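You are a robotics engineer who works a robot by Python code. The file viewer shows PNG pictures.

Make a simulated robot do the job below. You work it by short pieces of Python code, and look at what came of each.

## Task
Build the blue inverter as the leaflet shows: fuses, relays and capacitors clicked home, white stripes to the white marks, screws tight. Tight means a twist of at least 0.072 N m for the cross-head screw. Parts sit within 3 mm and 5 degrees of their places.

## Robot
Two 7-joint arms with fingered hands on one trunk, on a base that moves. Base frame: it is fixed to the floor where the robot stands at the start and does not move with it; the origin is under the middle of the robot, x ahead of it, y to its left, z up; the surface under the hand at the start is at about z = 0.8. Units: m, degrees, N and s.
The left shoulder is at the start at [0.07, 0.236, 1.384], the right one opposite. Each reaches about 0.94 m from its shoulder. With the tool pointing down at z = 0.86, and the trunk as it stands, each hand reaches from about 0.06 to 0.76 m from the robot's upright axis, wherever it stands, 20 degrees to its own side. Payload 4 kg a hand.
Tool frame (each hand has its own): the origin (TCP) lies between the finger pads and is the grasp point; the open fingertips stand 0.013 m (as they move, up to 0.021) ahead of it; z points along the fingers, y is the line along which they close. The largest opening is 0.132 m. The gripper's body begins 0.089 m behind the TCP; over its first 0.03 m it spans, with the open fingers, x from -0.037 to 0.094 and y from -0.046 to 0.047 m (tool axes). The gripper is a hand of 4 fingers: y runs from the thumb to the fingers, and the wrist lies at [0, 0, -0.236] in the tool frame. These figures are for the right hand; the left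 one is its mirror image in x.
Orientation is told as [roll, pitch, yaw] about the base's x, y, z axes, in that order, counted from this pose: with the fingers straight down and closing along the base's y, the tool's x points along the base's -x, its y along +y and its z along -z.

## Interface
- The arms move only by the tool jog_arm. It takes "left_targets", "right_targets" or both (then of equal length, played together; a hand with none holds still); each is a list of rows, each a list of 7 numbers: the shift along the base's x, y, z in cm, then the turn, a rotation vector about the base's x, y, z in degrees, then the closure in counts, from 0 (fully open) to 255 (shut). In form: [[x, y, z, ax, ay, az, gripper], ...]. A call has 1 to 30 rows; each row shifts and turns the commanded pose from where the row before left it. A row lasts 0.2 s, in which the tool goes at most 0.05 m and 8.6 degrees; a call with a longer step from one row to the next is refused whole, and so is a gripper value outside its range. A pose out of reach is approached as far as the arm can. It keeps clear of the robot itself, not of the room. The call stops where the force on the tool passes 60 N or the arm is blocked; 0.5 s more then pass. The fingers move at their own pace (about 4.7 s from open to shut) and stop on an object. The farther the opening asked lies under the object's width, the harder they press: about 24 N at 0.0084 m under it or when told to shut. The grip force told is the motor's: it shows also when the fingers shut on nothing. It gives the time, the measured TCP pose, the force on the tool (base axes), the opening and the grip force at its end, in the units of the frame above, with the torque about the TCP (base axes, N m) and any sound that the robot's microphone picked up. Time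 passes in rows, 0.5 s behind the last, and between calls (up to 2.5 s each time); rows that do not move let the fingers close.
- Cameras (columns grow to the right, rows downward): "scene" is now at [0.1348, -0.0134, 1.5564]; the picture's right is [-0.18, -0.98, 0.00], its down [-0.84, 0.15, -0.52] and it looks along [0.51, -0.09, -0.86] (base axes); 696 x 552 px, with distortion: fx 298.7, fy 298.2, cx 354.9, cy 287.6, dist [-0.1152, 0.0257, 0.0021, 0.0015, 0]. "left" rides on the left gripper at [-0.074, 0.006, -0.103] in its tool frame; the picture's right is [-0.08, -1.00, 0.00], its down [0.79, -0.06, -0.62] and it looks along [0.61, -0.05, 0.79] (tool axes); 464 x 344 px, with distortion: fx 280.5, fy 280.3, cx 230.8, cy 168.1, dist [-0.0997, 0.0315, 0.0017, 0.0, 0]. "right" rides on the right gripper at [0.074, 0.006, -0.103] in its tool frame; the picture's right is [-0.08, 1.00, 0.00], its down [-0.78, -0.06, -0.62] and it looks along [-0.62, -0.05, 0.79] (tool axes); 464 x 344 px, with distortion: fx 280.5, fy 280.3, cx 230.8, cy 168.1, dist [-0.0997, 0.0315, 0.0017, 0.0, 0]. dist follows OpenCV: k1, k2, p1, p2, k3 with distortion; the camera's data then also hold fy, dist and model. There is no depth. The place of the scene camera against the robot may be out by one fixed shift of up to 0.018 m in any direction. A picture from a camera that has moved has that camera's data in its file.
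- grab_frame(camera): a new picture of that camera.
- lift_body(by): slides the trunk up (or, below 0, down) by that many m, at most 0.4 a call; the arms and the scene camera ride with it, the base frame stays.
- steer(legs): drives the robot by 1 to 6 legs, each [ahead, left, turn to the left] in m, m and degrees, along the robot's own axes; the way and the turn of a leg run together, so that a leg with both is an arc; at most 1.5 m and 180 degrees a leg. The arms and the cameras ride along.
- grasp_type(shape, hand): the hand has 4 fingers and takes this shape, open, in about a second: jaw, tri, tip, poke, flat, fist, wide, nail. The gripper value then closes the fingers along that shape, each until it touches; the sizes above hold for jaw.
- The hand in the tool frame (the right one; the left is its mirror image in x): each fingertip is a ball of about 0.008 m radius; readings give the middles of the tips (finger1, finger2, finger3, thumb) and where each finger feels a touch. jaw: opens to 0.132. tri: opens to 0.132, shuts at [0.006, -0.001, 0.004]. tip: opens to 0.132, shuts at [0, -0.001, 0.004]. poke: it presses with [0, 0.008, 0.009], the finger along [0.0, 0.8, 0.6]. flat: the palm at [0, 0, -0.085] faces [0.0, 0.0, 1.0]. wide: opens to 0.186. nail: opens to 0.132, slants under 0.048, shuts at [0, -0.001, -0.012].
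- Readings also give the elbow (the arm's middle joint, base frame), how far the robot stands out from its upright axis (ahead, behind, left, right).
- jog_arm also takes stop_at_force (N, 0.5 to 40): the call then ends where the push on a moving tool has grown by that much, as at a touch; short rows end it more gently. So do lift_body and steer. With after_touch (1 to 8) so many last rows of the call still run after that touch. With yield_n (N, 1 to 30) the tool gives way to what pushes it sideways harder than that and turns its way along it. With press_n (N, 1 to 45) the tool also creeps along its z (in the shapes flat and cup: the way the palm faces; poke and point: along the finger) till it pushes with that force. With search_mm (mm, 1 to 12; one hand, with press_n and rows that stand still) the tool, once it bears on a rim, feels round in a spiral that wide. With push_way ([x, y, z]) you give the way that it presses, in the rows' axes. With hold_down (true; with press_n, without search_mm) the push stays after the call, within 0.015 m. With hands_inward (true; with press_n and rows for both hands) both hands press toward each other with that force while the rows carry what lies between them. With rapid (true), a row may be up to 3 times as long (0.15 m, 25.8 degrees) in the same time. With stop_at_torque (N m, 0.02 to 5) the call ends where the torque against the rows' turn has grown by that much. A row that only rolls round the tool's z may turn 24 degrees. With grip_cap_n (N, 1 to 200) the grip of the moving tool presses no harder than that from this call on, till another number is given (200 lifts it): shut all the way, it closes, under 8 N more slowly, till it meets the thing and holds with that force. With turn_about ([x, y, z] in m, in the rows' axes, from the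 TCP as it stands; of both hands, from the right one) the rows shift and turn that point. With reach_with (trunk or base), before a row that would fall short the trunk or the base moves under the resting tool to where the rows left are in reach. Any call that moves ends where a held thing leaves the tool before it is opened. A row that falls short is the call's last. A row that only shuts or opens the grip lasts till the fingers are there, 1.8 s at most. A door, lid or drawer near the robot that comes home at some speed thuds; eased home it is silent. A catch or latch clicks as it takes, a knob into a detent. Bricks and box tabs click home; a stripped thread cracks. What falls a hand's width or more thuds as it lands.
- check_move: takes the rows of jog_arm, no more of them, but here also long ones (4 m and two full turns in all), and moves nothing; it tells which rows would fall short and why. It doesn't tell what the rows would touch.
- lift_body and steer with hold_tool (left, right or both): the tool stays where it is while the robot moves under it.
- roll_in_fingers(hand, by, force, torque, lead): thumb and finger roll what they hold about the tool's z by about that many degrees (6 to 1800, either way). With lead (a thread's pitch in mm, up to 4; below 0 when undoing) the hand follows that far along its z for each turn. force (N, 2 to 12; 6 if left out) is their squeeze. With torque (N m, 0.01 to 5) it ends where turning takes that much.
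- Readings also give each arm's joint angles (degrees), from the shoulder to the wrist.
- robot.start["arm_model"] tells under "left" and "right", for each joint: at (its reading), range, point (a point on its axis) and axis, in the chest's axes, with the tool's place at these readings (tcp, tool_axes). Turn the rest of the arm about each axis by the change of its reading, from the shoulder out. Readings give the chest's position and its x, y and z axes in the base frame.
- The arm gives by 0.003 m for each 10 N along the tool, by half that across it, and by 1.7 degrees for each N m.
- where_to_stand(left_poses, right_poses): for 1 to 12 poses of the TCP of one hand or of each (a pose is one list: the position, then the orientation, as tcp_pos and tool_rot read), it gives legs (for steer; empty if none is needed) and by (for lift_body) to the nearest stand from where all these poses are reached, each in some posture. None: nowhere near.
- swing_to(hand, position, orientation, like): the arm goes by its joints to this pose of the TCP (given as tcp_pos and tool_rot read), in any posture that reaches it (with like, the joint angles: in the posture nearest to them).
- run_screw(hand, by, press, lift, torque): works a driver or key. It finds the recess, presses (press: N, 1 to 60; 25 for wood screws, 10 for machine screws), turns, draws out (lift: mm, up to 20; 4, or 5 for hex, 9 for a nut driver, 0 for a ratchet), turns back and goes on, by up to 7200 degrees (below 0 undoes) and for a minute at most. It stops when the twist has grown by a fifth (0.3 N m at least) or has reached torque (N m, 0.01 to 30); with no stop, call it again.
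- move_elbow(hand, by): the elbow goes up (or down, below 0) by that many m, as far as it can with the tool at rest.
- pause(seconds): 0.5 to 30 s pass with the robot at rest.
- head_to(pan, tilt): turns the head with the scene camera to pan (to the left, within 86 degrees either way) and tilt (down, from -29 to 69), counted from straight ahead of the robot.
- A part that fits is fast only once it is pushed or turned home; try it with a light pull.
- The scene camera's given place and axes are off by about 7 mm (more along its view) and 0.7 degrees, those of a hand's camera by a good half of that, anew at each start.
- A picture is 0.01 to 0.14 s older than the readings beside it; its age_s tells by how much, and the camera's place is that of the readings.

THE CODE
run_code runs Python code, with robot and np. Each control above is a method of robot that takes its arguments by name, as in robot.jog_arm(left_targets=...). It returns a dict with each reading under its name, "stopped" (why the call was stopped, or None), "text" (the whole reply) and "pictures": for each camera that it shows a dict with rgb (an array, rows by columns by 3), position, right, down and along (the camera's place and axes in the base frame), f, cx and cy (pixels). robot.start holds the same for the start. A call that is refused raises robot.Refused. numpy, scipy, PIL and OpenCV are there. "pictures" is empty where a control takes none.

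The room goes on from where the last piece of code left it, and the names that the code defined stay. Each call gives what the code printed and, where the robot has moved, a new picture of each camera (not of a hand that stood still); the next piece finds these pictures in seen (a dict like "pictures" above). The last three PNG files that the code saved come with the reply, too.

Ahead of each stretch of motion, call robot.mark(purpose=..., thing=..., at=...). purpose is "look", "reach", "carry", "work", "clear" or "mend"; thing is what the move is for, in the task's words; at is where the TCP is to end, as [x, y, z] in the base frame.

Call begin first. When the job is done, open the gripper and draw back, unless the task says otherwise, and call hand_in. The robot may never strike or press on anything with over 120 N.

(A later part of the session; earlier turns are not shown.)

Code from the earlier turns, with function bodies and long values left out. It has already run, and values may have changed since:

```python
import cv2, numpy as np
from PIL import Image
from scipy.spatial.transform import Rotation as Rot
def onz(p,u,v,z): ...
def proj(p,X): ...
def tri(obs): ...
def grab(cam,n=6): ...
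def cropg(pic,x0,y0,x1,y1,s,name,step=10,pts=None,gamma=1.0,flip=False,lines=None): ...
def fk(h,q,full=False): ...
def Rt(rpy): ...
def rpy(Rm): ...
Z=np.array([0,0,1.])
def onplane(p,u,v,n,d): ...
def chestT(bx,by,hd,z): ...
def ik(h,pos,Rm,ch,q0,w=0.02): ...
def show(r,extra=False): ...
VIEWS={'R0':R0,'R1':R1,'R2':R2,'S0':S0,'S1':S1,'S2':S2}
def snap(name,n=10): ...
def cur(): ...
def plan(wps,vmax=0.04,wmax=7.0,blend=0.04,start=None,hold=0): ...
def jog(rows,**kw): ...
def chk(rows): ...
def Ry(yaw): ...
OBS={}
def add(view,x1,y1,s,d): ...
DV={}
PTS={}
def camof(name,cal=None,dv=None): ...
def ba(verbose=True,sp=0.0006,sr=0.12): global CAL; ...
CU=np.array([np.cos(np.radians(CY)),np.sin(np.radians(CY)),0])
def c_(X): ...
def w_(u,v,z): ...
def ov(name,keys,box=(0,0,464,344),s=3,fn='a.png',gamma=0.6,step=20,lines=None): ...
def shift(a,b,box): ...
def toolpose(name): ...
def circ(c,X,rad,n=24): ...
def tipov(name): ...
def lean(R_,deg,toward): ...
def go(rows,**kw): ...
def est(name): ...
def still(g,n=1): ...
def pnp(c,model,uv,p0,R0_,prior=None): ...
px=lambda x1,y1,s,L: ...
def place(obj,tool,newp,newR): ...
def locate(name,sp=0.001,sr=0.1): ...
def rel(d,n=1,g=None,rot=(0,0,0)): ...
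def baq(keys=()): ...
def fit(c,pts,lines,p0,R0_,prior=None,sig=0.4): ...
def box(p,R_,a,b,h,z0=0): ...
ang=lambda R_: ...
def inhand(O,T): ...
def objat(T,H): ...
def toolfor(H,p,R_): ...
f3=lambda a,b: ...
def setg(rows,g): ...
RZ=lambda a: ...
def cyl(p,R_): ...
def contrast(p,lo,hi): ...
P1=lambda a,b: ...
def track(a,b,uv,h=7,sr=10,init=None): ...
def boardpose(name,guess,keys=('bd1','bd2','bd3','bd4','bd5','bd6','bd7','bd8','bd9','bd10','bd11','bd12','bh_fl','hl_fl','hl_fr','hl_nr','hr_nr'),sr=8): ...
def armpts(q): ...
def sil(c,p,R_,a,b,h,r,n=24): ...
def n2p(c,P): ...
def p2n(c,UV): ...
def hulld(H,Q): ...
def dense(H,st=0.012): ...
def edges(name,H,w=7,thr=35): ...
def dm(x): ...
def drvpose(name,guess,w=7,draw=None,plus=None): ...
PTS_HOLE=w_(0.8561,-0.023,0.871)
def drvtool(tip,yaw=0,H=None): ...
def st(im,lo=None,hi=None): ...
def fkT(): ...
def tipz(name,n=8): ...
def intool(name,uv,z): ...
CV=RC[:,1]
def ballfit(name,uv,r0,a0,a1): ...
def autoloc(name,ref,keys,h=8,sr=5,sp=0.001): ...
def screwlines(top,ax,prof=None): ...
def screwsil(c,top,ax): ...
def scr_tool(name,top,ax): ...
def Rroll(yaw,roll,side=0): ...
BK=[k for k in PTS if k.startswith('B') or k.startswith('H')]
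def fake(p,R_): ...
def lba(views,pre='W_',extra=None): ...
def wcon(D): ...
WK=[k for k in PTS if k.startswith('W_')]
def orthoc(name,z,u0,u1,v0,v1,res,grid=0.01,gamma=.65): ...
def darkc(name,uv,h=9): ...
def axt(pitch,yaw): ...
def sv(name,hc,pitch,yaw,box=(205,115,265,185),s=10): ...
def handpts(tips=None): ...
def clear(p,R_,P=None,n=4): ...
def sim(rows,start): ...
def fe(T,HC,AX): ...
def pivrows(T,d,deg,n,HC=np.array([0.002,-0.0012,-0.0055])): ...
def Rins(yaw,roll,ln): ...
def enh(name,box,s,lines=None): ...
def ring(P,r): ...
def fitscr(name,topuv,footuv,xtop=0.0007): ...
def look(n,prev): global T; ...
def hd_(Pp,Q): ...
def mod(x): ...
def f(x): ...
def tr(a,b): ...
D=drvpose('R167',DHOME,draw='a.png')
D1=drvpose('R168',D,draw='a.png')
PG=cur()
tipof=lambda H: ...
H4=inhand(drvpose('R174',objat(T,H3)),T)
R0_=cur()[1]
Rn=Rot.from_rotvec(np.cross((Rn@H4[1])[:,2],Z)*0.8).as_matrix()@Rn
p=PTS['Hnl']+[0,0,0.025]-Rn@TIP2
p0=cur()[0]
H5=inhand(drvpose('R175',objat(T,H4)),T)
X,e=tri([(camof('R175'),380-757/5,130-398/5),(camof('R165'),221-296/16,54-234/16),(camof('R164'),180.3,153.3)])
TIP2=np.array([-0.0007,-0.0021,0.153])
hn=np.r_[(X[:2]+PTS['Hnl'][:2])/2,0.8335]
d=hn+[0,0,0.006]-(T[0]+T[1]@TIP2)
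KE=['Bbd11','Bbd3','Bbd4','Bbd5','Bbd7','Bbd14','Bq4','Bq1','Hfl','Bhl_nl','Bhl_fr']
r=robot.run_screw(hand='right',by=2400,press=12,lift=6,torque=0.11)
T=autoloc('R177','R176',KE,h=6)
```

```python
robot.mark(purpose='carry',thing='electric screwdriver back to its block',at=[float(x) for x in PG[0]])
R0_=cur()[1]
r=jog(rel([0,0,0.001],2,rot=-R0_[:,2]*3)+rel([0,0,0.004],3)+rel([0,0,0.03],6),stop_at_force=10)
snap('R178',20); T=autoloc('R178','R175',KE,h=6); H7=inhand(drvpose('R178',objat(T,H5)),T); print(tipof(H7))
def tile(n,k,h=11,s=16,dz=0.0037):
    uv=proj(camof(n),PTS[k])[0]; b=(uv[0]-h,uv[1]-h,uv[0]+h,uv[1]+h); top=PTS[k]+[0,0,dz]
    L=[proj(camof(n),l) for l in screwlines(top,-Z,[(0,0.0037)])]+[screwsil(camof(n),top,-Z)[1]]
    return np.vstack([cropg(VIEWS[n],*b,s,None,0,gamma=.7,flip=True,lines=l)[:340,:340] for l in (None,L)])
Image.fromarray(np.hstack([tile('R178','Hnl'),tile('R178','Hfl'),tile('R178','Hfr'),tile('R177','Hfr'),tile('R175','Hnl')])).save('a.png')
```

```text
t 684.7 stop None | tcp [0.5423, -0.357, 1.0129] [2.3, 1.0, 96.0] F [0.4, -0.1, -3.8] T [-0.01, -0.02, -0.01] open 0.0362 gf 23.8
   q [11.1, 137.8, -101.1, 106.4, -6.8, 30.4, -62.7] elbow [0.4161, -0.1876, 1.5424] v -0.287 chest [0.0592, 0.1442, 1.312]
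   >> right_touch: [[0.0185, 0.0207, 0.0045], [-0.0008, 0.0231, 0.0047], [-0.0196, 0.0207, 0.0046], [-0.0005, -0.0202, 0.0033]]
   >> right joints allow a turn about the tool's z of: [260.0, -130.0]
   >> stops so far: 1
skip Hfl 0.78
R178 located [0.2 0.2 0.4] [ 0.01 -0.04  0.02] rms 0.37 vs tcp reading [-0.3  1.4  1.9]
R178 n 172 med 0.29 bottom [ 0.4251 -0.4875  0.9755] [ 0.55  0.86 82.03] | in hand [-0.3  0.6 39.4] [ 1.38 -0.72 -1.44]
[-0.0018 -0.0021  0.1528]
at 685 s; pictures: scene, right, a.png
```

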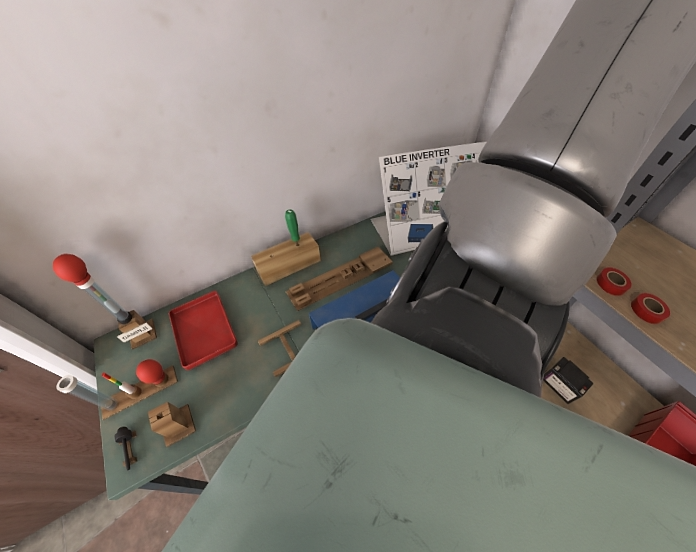

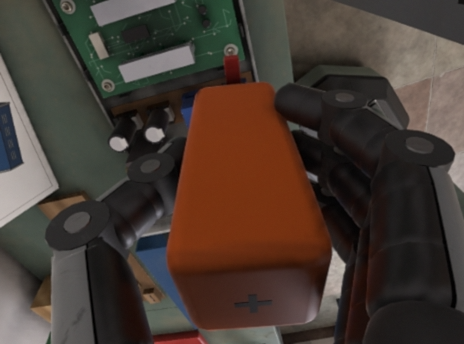

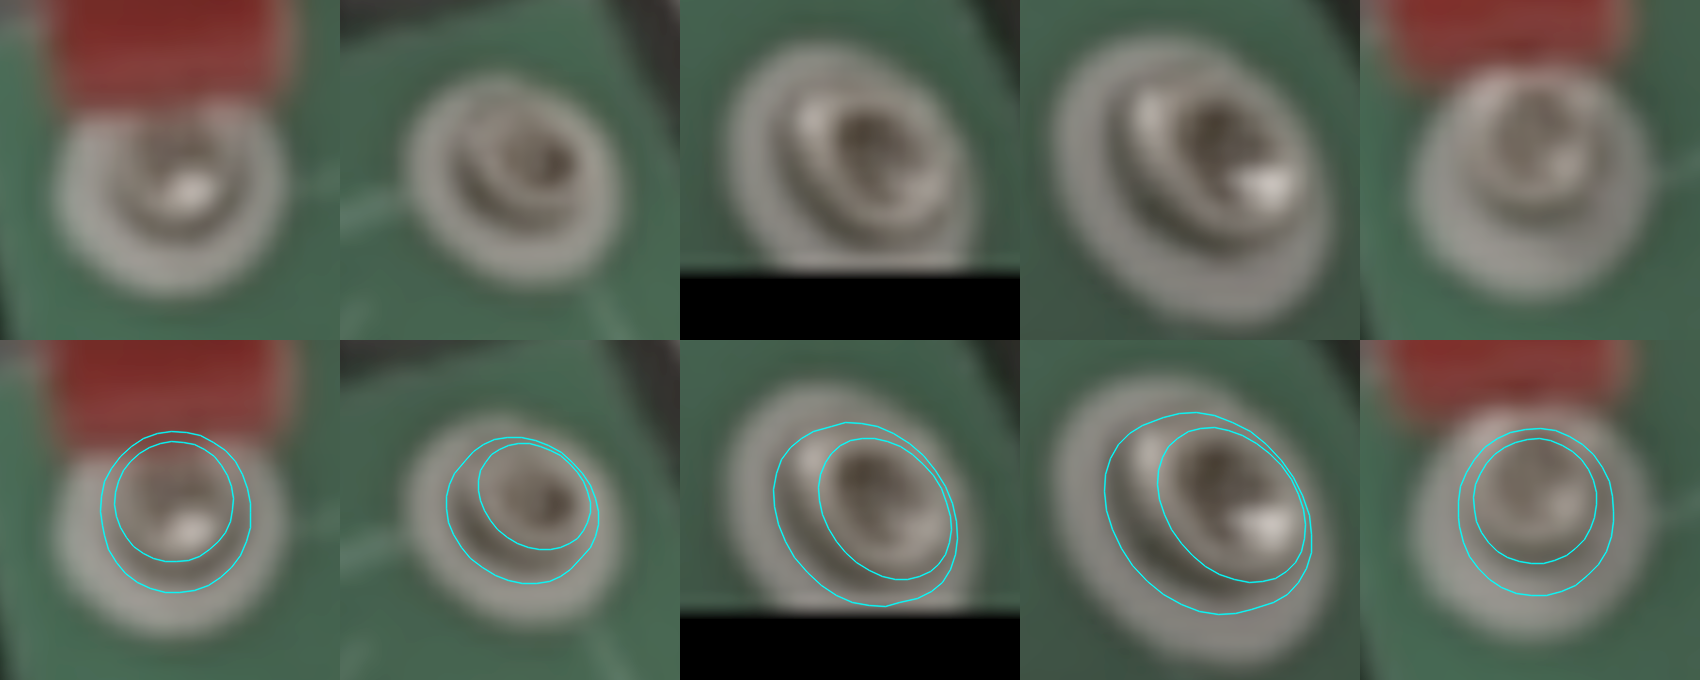

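```python
pd,Rd=drvtool(PTS_HOLE+[0,0,0.02],yaw=-0.7,H=H7); p0=cur()[0]
rows=plan([(np.r_[p0[:2],1.048]+0.01*CU,None,None),(w_(0.66,-0.455,1.05),Ry(45),None),(w_(0.765,-0.045,1.055),Rd,None),(pd,Rd,None)],vmax=0.035,wmax=7,blend=0.03)
print(len(rows)); 
for p,R_ in sim(rows,cur())[::2]: print(np.round(c_(p+R_@TIP2),3),end=' ')
r=go(rows)
snap('R179'); T=est('R179'); ov('R179',[PTS_HOLE,T[0]+T[1]@tipof(H7)],(0,0,400,160),4,fn='a.png'); ov('R168',[PTS_HOLE],(0,0,400,160),4,fn='b.png'); ov('R167',[PTS_HOLE],(0,60,400,220),4,fn='c.png')
```

```text
25
[ 0.426 -0.49   0.872] [ 0.468 -0.485  0.895] [ 0.531 -0.475  0.896] [ 0.594 -0.466  0.896] [ 0.652 -0.453  0.897] [ 0.677 -0.394  0.898] [ 0.694 -0.326  0.899] [ 0.71  -0.258  0.899] [ 0.727 -0.19   0.9  ] [ 0.744 -0.122  0.901] [ 0.763 -0.056  0.901] [ 0.821 -0.031  0.895] [ 0.855 -0.023  0.891] t 690.9 stop None | tcp [0.8326, 0.2044, 1.0447] [1.6, 0.8, 13.4] F [0.4, 0.6, -3.0] T [-0.04, 0.0, 0.03] open 0.0362 gf 24.0
   q [-50.6, 141.8, 12.4, 73.9, -45.5, 43.0, 63.7] elbow [0.5852, 0.0437, 1.4634] v -0.106 chest [0.0596, 0.1473, 1.3112]
   >> right_touch: [[0.0189, 0.0215, 0.0054], [-0.0001, 0.0218, 0.0049], [-0.0186, 0.0206, 0.005], [0.0005, -0.0194, 0.0023]]
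   >> right joints allow a turn about the tool's z of: [130.0, -240.0]
   >> stops so far: 1
at 691 s; pictures: scene, right, a.png, b.png, c.png
```

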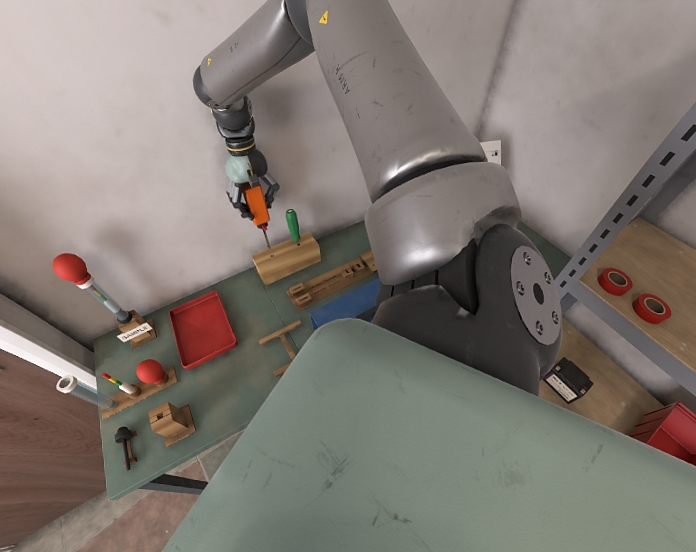

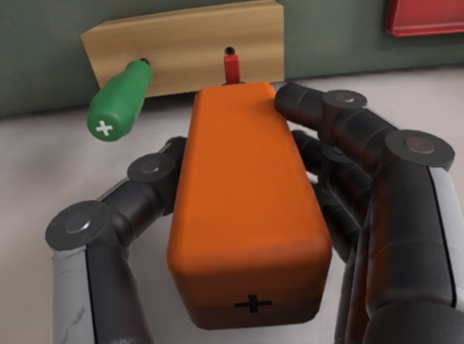

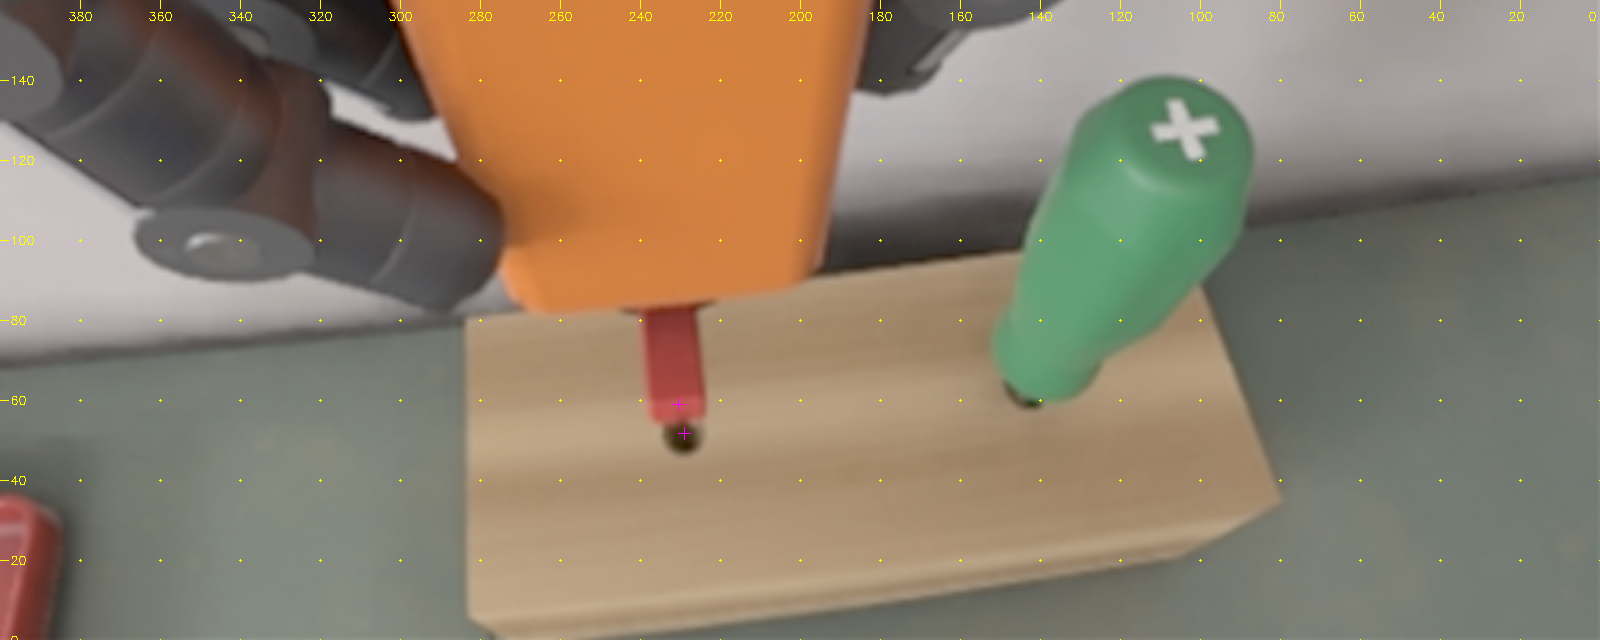

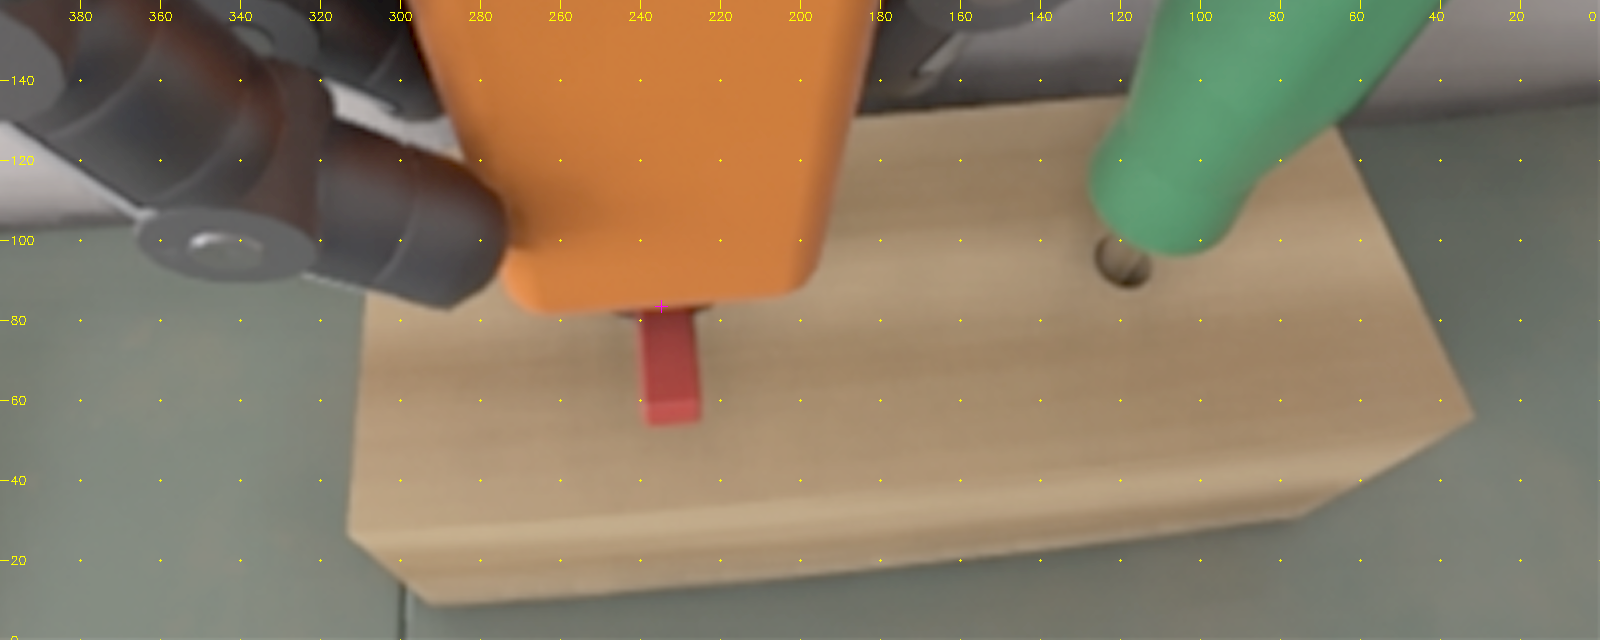

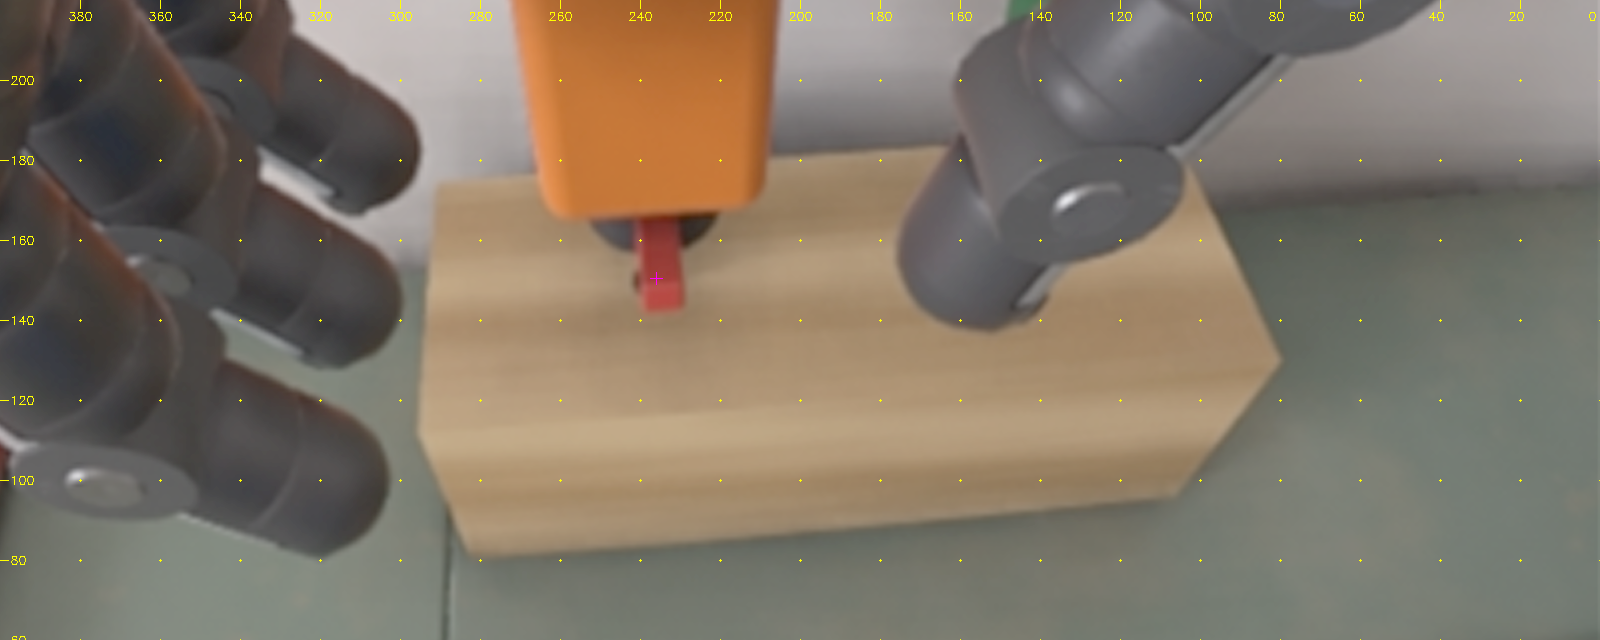

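```python
T=toolpose('R179'); H8=inhand(drvpose('R179',objat(T,H7)),T); tip=T[0]+T[1]@(tipof(H8)+[0.0003,0.0003,0])
h=onz(camof('R179'),400-683/4,160-436/4,0.871); d=h-tip; print(c_(d))
r=jog(rel([d[0],d[1],-0.015],3)+rel([0,0,-0.012],3)+rel([0,0,-0.052],6)+rel([0,0,-0.011],4),stop_at_force=4)
```

```text
R179 n 146 med 0.34 bottom [ 0.8567 -0.0219  1.0069] [ 0.12 -0.06 -0.97] | in hand [-0.5  0.6 39.7] [ 1.41 -0.83 -1.26]
[-0.0012 -0.0012 -0.0224]
t 693.3 stop stopped in row 8 (right hand): the force on the tool changed by as much as was asked; the commanded pose now lies on the row's line, as far along as the tool got | tcp [0.8305, 0.2036, 1.0128] [1.5, 0.7, 13.4] F [-0.8, 0.3, -2.0] T [-0.01, -0.04, 0.03] open 0.0362 gf 24.5
   q [-54.1, 140.6, 13.5, 74.2, -43.4, 40.0, 64.8] elbow [0.5927, 0.0416, 1.4465] v -0.110 chest [0.0597, 0.1474, 1.3111]
   >> right_touch: [[0.0188, 0.0209, 0.0053], [-0.0002, 0.0221, 0.0044], [-0.0188, 0.0211, 0.0049], [-0.0003, -0.02, 0.0029]]
   >> right joints allow a turn about the tool's z of: [120.0, -240.0]
   >> stops so far: 1
   >> stopped in row 8 (right hand): the force on the tool changed by as much as was asked; the commanded pose now lies on the row's line, as far along as the tool got
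at 693 s; pictures: scene, right
```

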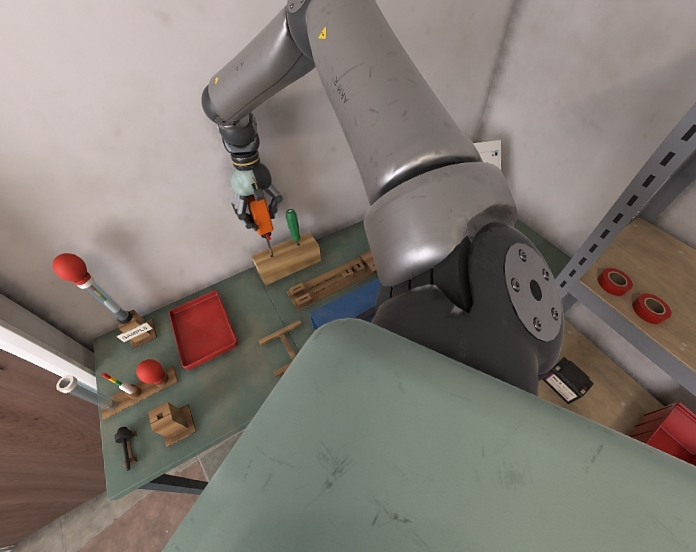

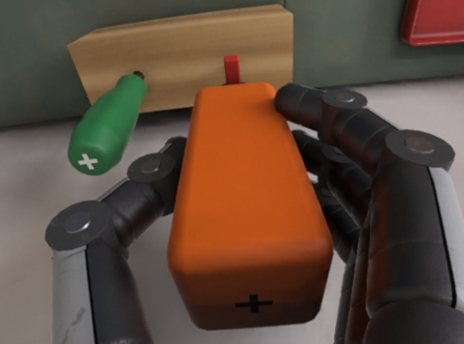

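```python
c=camof('R179'); DV['R179']=np.zeros(6)
for k,(a,b) in {'db1':(465,320),'db2':(468,613),'db3':(1283,498)}.items(): add('R179',400,160,4,{k:(a,b)}); PTS[k]=onz(c,*OBS[('R179',k)],0.871); print(k,c_(PTS[k]))
snap('R180'); T=autoloc('R180','R179',['db1','db2','db3'],h=7); H9=inhand(drvpose('R180',objat(T,H8)),T); print(c_(h-(T[0]+T[1]@(tipof(H9)+[0.0003,0.0003,0]))))
```

```text
db1 [0.891  0.0297 0.871 ]
db2 [0.8218 0.0301 0.871 ]
db3 [ 0.8208 -0.1608  0.871 ]
skip db1 0.43
R180 located [-0.4 -0.3  0.6] [-0.02  0.01 -0.02] rms 0.08 vs tcp reading [0.1 0.4 0.9]
R180 n 145 med 0.35 bottom [ 0.8551 -0.0238  0.9741] [ 0.05 -0.37 -0.88] | in hand [-0.7  0.5 39.7] [ 1.55 -1.07 -1.28]
[-0.0002  0.0008  0.0104]
at 693 s; pictures: none, as the robot has not moved
```

```python
r=jog(rel(0.0005*CU+0.0005*CV+[0,0,-0.002],2)+rel([0,0,-0.044],9)+rel([0,0,-0.011],5),stop_at_force=5)
```

```text
t 694.5 stop stopped in row 4 (right hand): the force on the tool changed by as much as was asked; the commanded pose now lies on the row's line, as far along as the tool got | tcp [0.8308, 0.2031, 1.0107] [1.6, 0.9, 13.4] F [0.4, 0.1, -2.9] T [0.04, -0.01, 0.01] open 0.0362 gf 23.7
   q [-54.3, 140.5, 13.6, 74.2, -43.3, 39.9, 64.8] elbow [0.5959, 0.0435, 1.4481] v -0.109 chest [0.0601, 0.1474, 1.3111]
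   >> right_touch: [[0.0189, 0.0208, 0.0055], [-0.0004, 0.0216, 0.0053], [-0.0188, 0.0213, 0.0058], [0.0002, -0.0196, 0.0031]]
   >> right joints allow a turn about the tool's z of: [120.0, -240.0]
   >> stops so far: 1
   >> stopped in row 4 (right hand): the force on the tool changed by as much as was asked; the commanded pose now lies on the row's line, as far along as the tool got
at 694 s; pictures: scene
```

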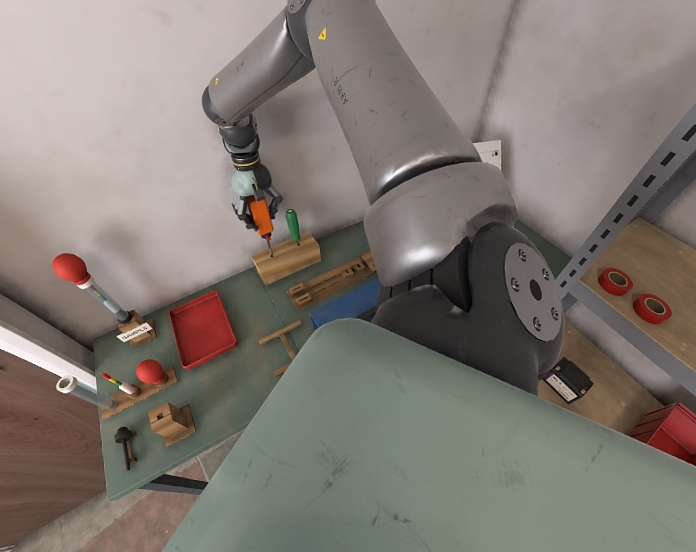

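```python
snap('R181'); ov('R181',['db1','db2','db3',h],(0,0,400,160),4,fn='a.png')
T=autoloc('R181','R180',['db2','db3'],h=7); D9=drvpose('R181',objat(T,H8))
add('R168',400,160,4,{'db2':(346,531),'db3':(1477,415)}); T8=locate('R168'); D8=drvpose('R168',D1)
add('R167',400,220,4,{'db2':(417,434),'db3':(1283,358),'db1':(436,184)}); T7=locate('R167'); D7=drvpose('R167',D)
for D_ in(D7,D8,D9): print(np.round(c_(D_[0]-D_[1][:,2]*(D_[0][2]-0.871)),4))
print(np.round(c_(h),4))
```

```text
R181 located [ 0.9 -0.2  0.5] [-0.01 -0.04 -0.  ] rms 0.06 vs tcp reading [0.2 0.8 1.2]
R181 n 146 med 0.32 bottom [ 0.8555 -0.0238  0.9722] [ 0.23 -0.34 -0.82] | in hand [-0.7  0.7 39.8] [ 1.4  -1.09 -1.32]
R168 located [-0.4 -0.2  0.2] [-0.02  0.01  0.01] rms 0.04 vs tcp reading [-1.6  0.8 -0.3]
R168 n 148 med 0.39 bottom [ 0.8553 -0.0229  0.9195] [ 0.27 -0.84 -0.01] | in hand [-0.3  1.  40.1] [ 0.14 -0.22 -0.5 ]
R167 located [0.2 0.1 1. ] [ 0.03 -0.02 -0.03] rms 0.30 vs tcp reading [-0.2  0.9  0.6]
R167 n 132 med 0.18 bottom [ 0.8556 -0.0227  0.9194] [-0.04 -0.51 -0.59] | in hand [-72.3  -2.5  61.8] [ 0.36  0.19 -0.15]
[ 0.856  -0.0227  0.871 ]
[ 0.8561 -0.0226  0.871 ]
[ 0.8561 -0.0234  0.871 ]
[ 0.8553 -0.0226  0.871 ]
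at 694 s; pictures: a.png
```

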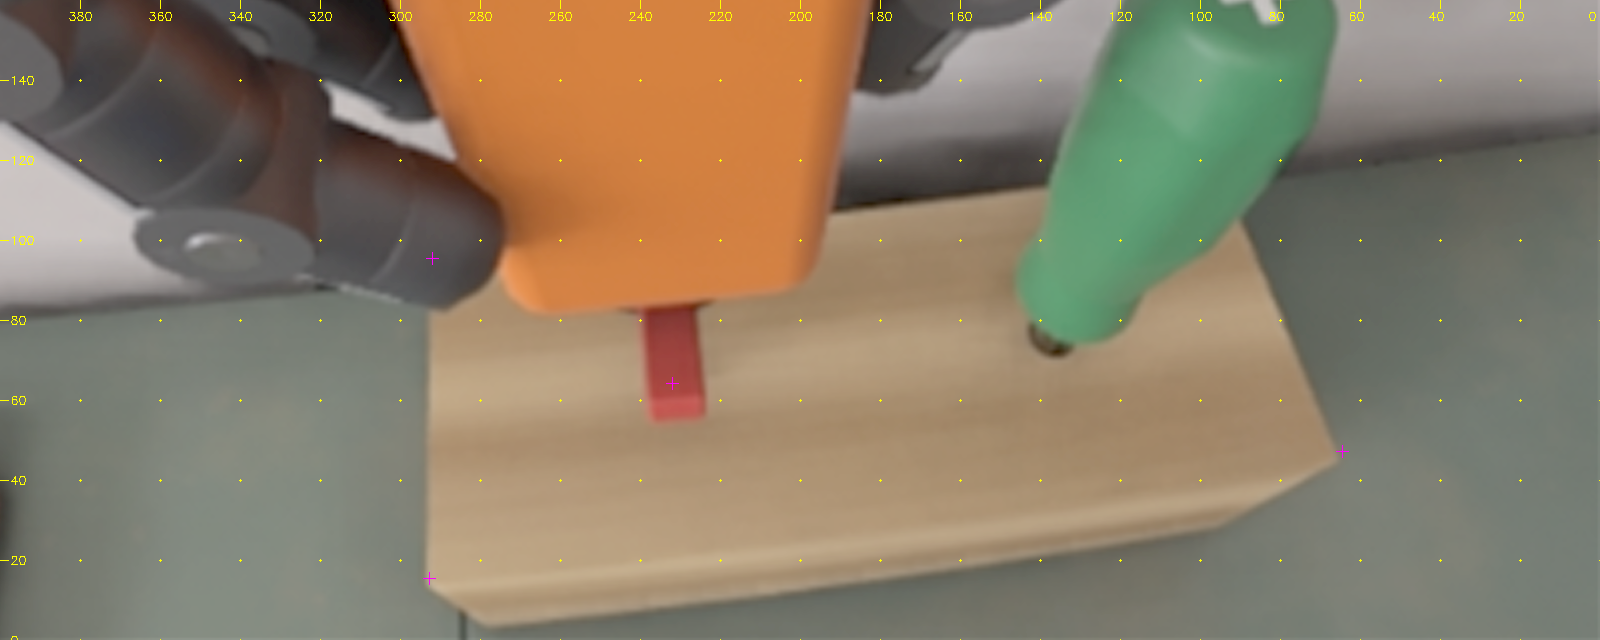

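```python
r=jog(rel(0.0013*CV-0.0002*CU+[0,0,0.0005],2)+rel([0,0,-0.006],4)+rel([0,0,-0.040],8)+rel([0,0,-0.010],5),stop_at_force=5)
```

```text
t 699.1 stop stopped in row 19 (right hand): the force on the tool changed by as much as was asked; the commanded pose now lies on the row's line, as far along as the tool got | tcp [0.8296, 0.2044, 0.9577] [1.3, 0.7, 13.3] F [0.6, -0.7, -3.2] T [-0.04, -0.07, -0.03] open 0.0362 gf 24.1
   q [-61.5, 140.0, 15.8, 72.4, -39.5, 36.5, 66.5] elbow [0.6042, 0.0539, 1.4167] v -0.101 chest [0.0597, 0.1473, 1.3111]
   >> right_touch: [[0.0191, 0.0209, 0.0052], [0.0003, 0.0216, 0.0057], [-0.0187, 0.021, 0.0055], [-0.0006, -0.02, 0.0031]]
   >> right joints allow a turn about the tool's z of: [110.0, -250.0]
   >> stops so far: 1
   >> stopped in row 19 (right hand): the force on the tool changed by as much as was asked; the commanded pose now lies on the row's line, as far along as the tool got
at 699 s; pictures: scene, right
```

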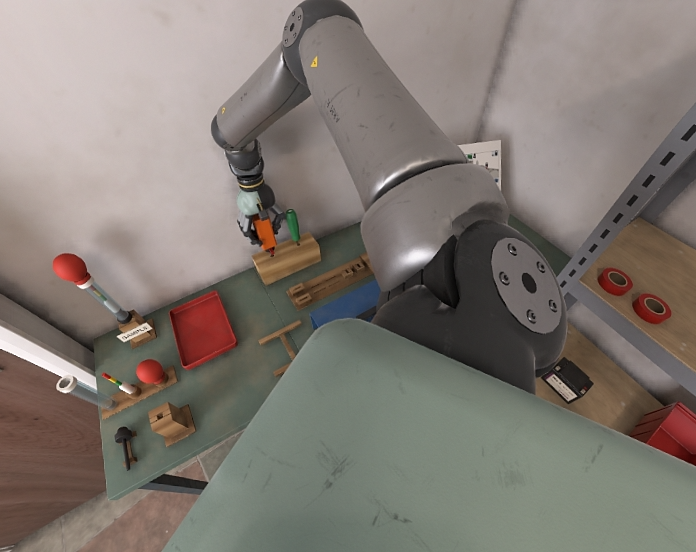

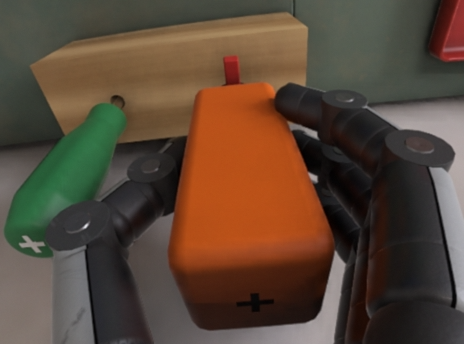

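```python
robot.mark(purpose='clear',thing='electric screwdriver in its block',at=[float(x) for x in w_(0.76,-0.03,0.98)])
r=jog(still(143,1))
add('R112',464,344,3,{'Hfl':(938,820),'Hnl':(537,912),'Bq0':(870,834),'Bq1':(944,898),'Bq3':(876,1006),'Bhl_nl':(561,891)}); locate('R112')
A={'fr':(893,186),'frb':(943,330),'hrn':(615,126),'hrf':(638,119),'ftn':(644,188),'ftf':(671,176)}
B={'fr':(596,186),'frb':(676,320),'hrn':(331,199),'hrf':(349,181),'ftn':(374,248),'ftf':(396,232)}
px=lambda t:(464-t[0]/3,344-t[1]/3)
for k in A:
    X,e=tri([(camof('R112'),*px(A[k])),(camof('R130'),*px(B[k]))]); print(k,np.round(c_(X),4),e)
for k,n,t,z in [('nr','R112',(482,381),0.883),('nl','R112',(517,107),0.883),('fr','R112',(893,186),0.883),('fl','R130',(464,45),0.883),('frb','R130',(676,320),0.8),('ftn','R112',(644,188),0.883),('ftf','R112',(671,176),0.883)]: print(k,np.round(c_(onz(camof(n),*px(t),z)),4))
for z in(0.905,0.91,0.915,0.92): print(z,[np.round(c_(onz(camof('R112'),*px(t),z))[:2],4).tolist() for t in[(615,126),(638,119),(608,40),(631,32)]])
cropg(VIEWS['R166'],0,100,280,344,5,'a.png',0,flip=True); S=grab('scene',10); cropg(S,230,230,420,370,7,'b.png',20,gamma=.7)
ims=[cropg(VIEWS[n],0,0,464,344,1,None,0,gamma=.7,flip=True) for n in VIEWS if n in('R0','R2','R3','R4','R5','R6','R7','R8','R12','R18','R19','R50','R51','R52','R53','R54')]
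ims+= [ims[0]*0]*(16-len(ims)); Image.fromarray(np.vstack([np.hstack(ims[i:i+4]) for i in range(0,16,4)])).save('c.png'); print([n for n in VIEWS if n in('R0','R2','R3','R4','R5','R6','R7','R8','R12','R18','R19','R50','R51','R52','R53','R54')])
```

```text
t 700.5 stop None | tcp [0.8301, 0.2072, 0.9577] [1.6, 0.7, 13.4] F [-0.5, -0.7, 0.2] T [-0.01, 0.02, 0.01] open 0.0581 gf 0.0
   q [-61.6, 140.1, 15.9, 72.2, -39.4, 36.7, 66.5] elbow [0.6062, 0.0538, 1.4165] v -0.102 chest [0.0592, 0.1474, 1.3112]
   >> right_mean force: [0.22, -0.65, -0.35]
   >> right joints allow a turn about the tool's z of: [110.0, -250.0]
   >> stops so far: 1
R112 located [-0.4  0.2  0.2] [0.02 0.02 0.02] rms 0.10 vs tcp reading [-0.   2.1  0.6]
fr [ 0.6104 -0.2894  0.8877] [array([-0.7, -0. ]), array([ 0.6, -0.1])]
frb [ 0.6109 -0.263   0.7899] [array([-0.9, -0. ]), array([ 0.8, -0.2])]
hrn [ 0.5075 -0.1729  0.9067] [array([0.3, 0.1]), array([-0.3, -0. ])]
hrf [ 0.5256 -0.2088  0.9196] [array([0.8, 0.2]), array([-0.7, -0. ])]
ftn [ 0.5111 -0.2013  0.8862] [array([-0.2, -0.1]), array([0.2, 0. ])]
ftf [ 0.525  -0.2037  0.8867] [array([-0.1, -0. ]), array([0.1, 0. ])]
nr [ 0.4252 -0.2799  0.883 ]
nl [ 0.4218 -0.0125  0.883 ]
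fr [ 0.61   -0.2816  0.883 ]
fl [ 0.6124 -0.0226  0.883 ]
frb [ 0.6108 -0.2773  0.8   ]
ftn [ 0.5091 -0.1943  0.883 ]
ftf [ 0.5233 -0.1962  0.883 ]
0.905 [[0.507, -0.1695], [0.5193, -0.1753], [0.5036, -0.0607], [0.5183, -0.0685]]
0.91 [[0.5099, -0.1817], [0.5218, -0.1873], [0.5066, -0.0763], [0.5208, -0.0839]]
0.915 [[0.5128, -0.1939], [0.5243, -0.1993], [0.5096, -0.0919], [0.5233, -0.0993]]
0.92 [[0.5157, -0.2061], [0.5268, -0.2114], [0.5126, -0.1076], [0.5259, -0.1147]]
['R0', 'R2', 'R3', 'R4', 'R5', 'R6', 'R7', 'R8', 'R12', 'R18', 'R19', 'R50', 'R51', 'R52', 'R53', 'R54']
at 701 s; pictures: scene, right, a.png, b.png, c.png
```

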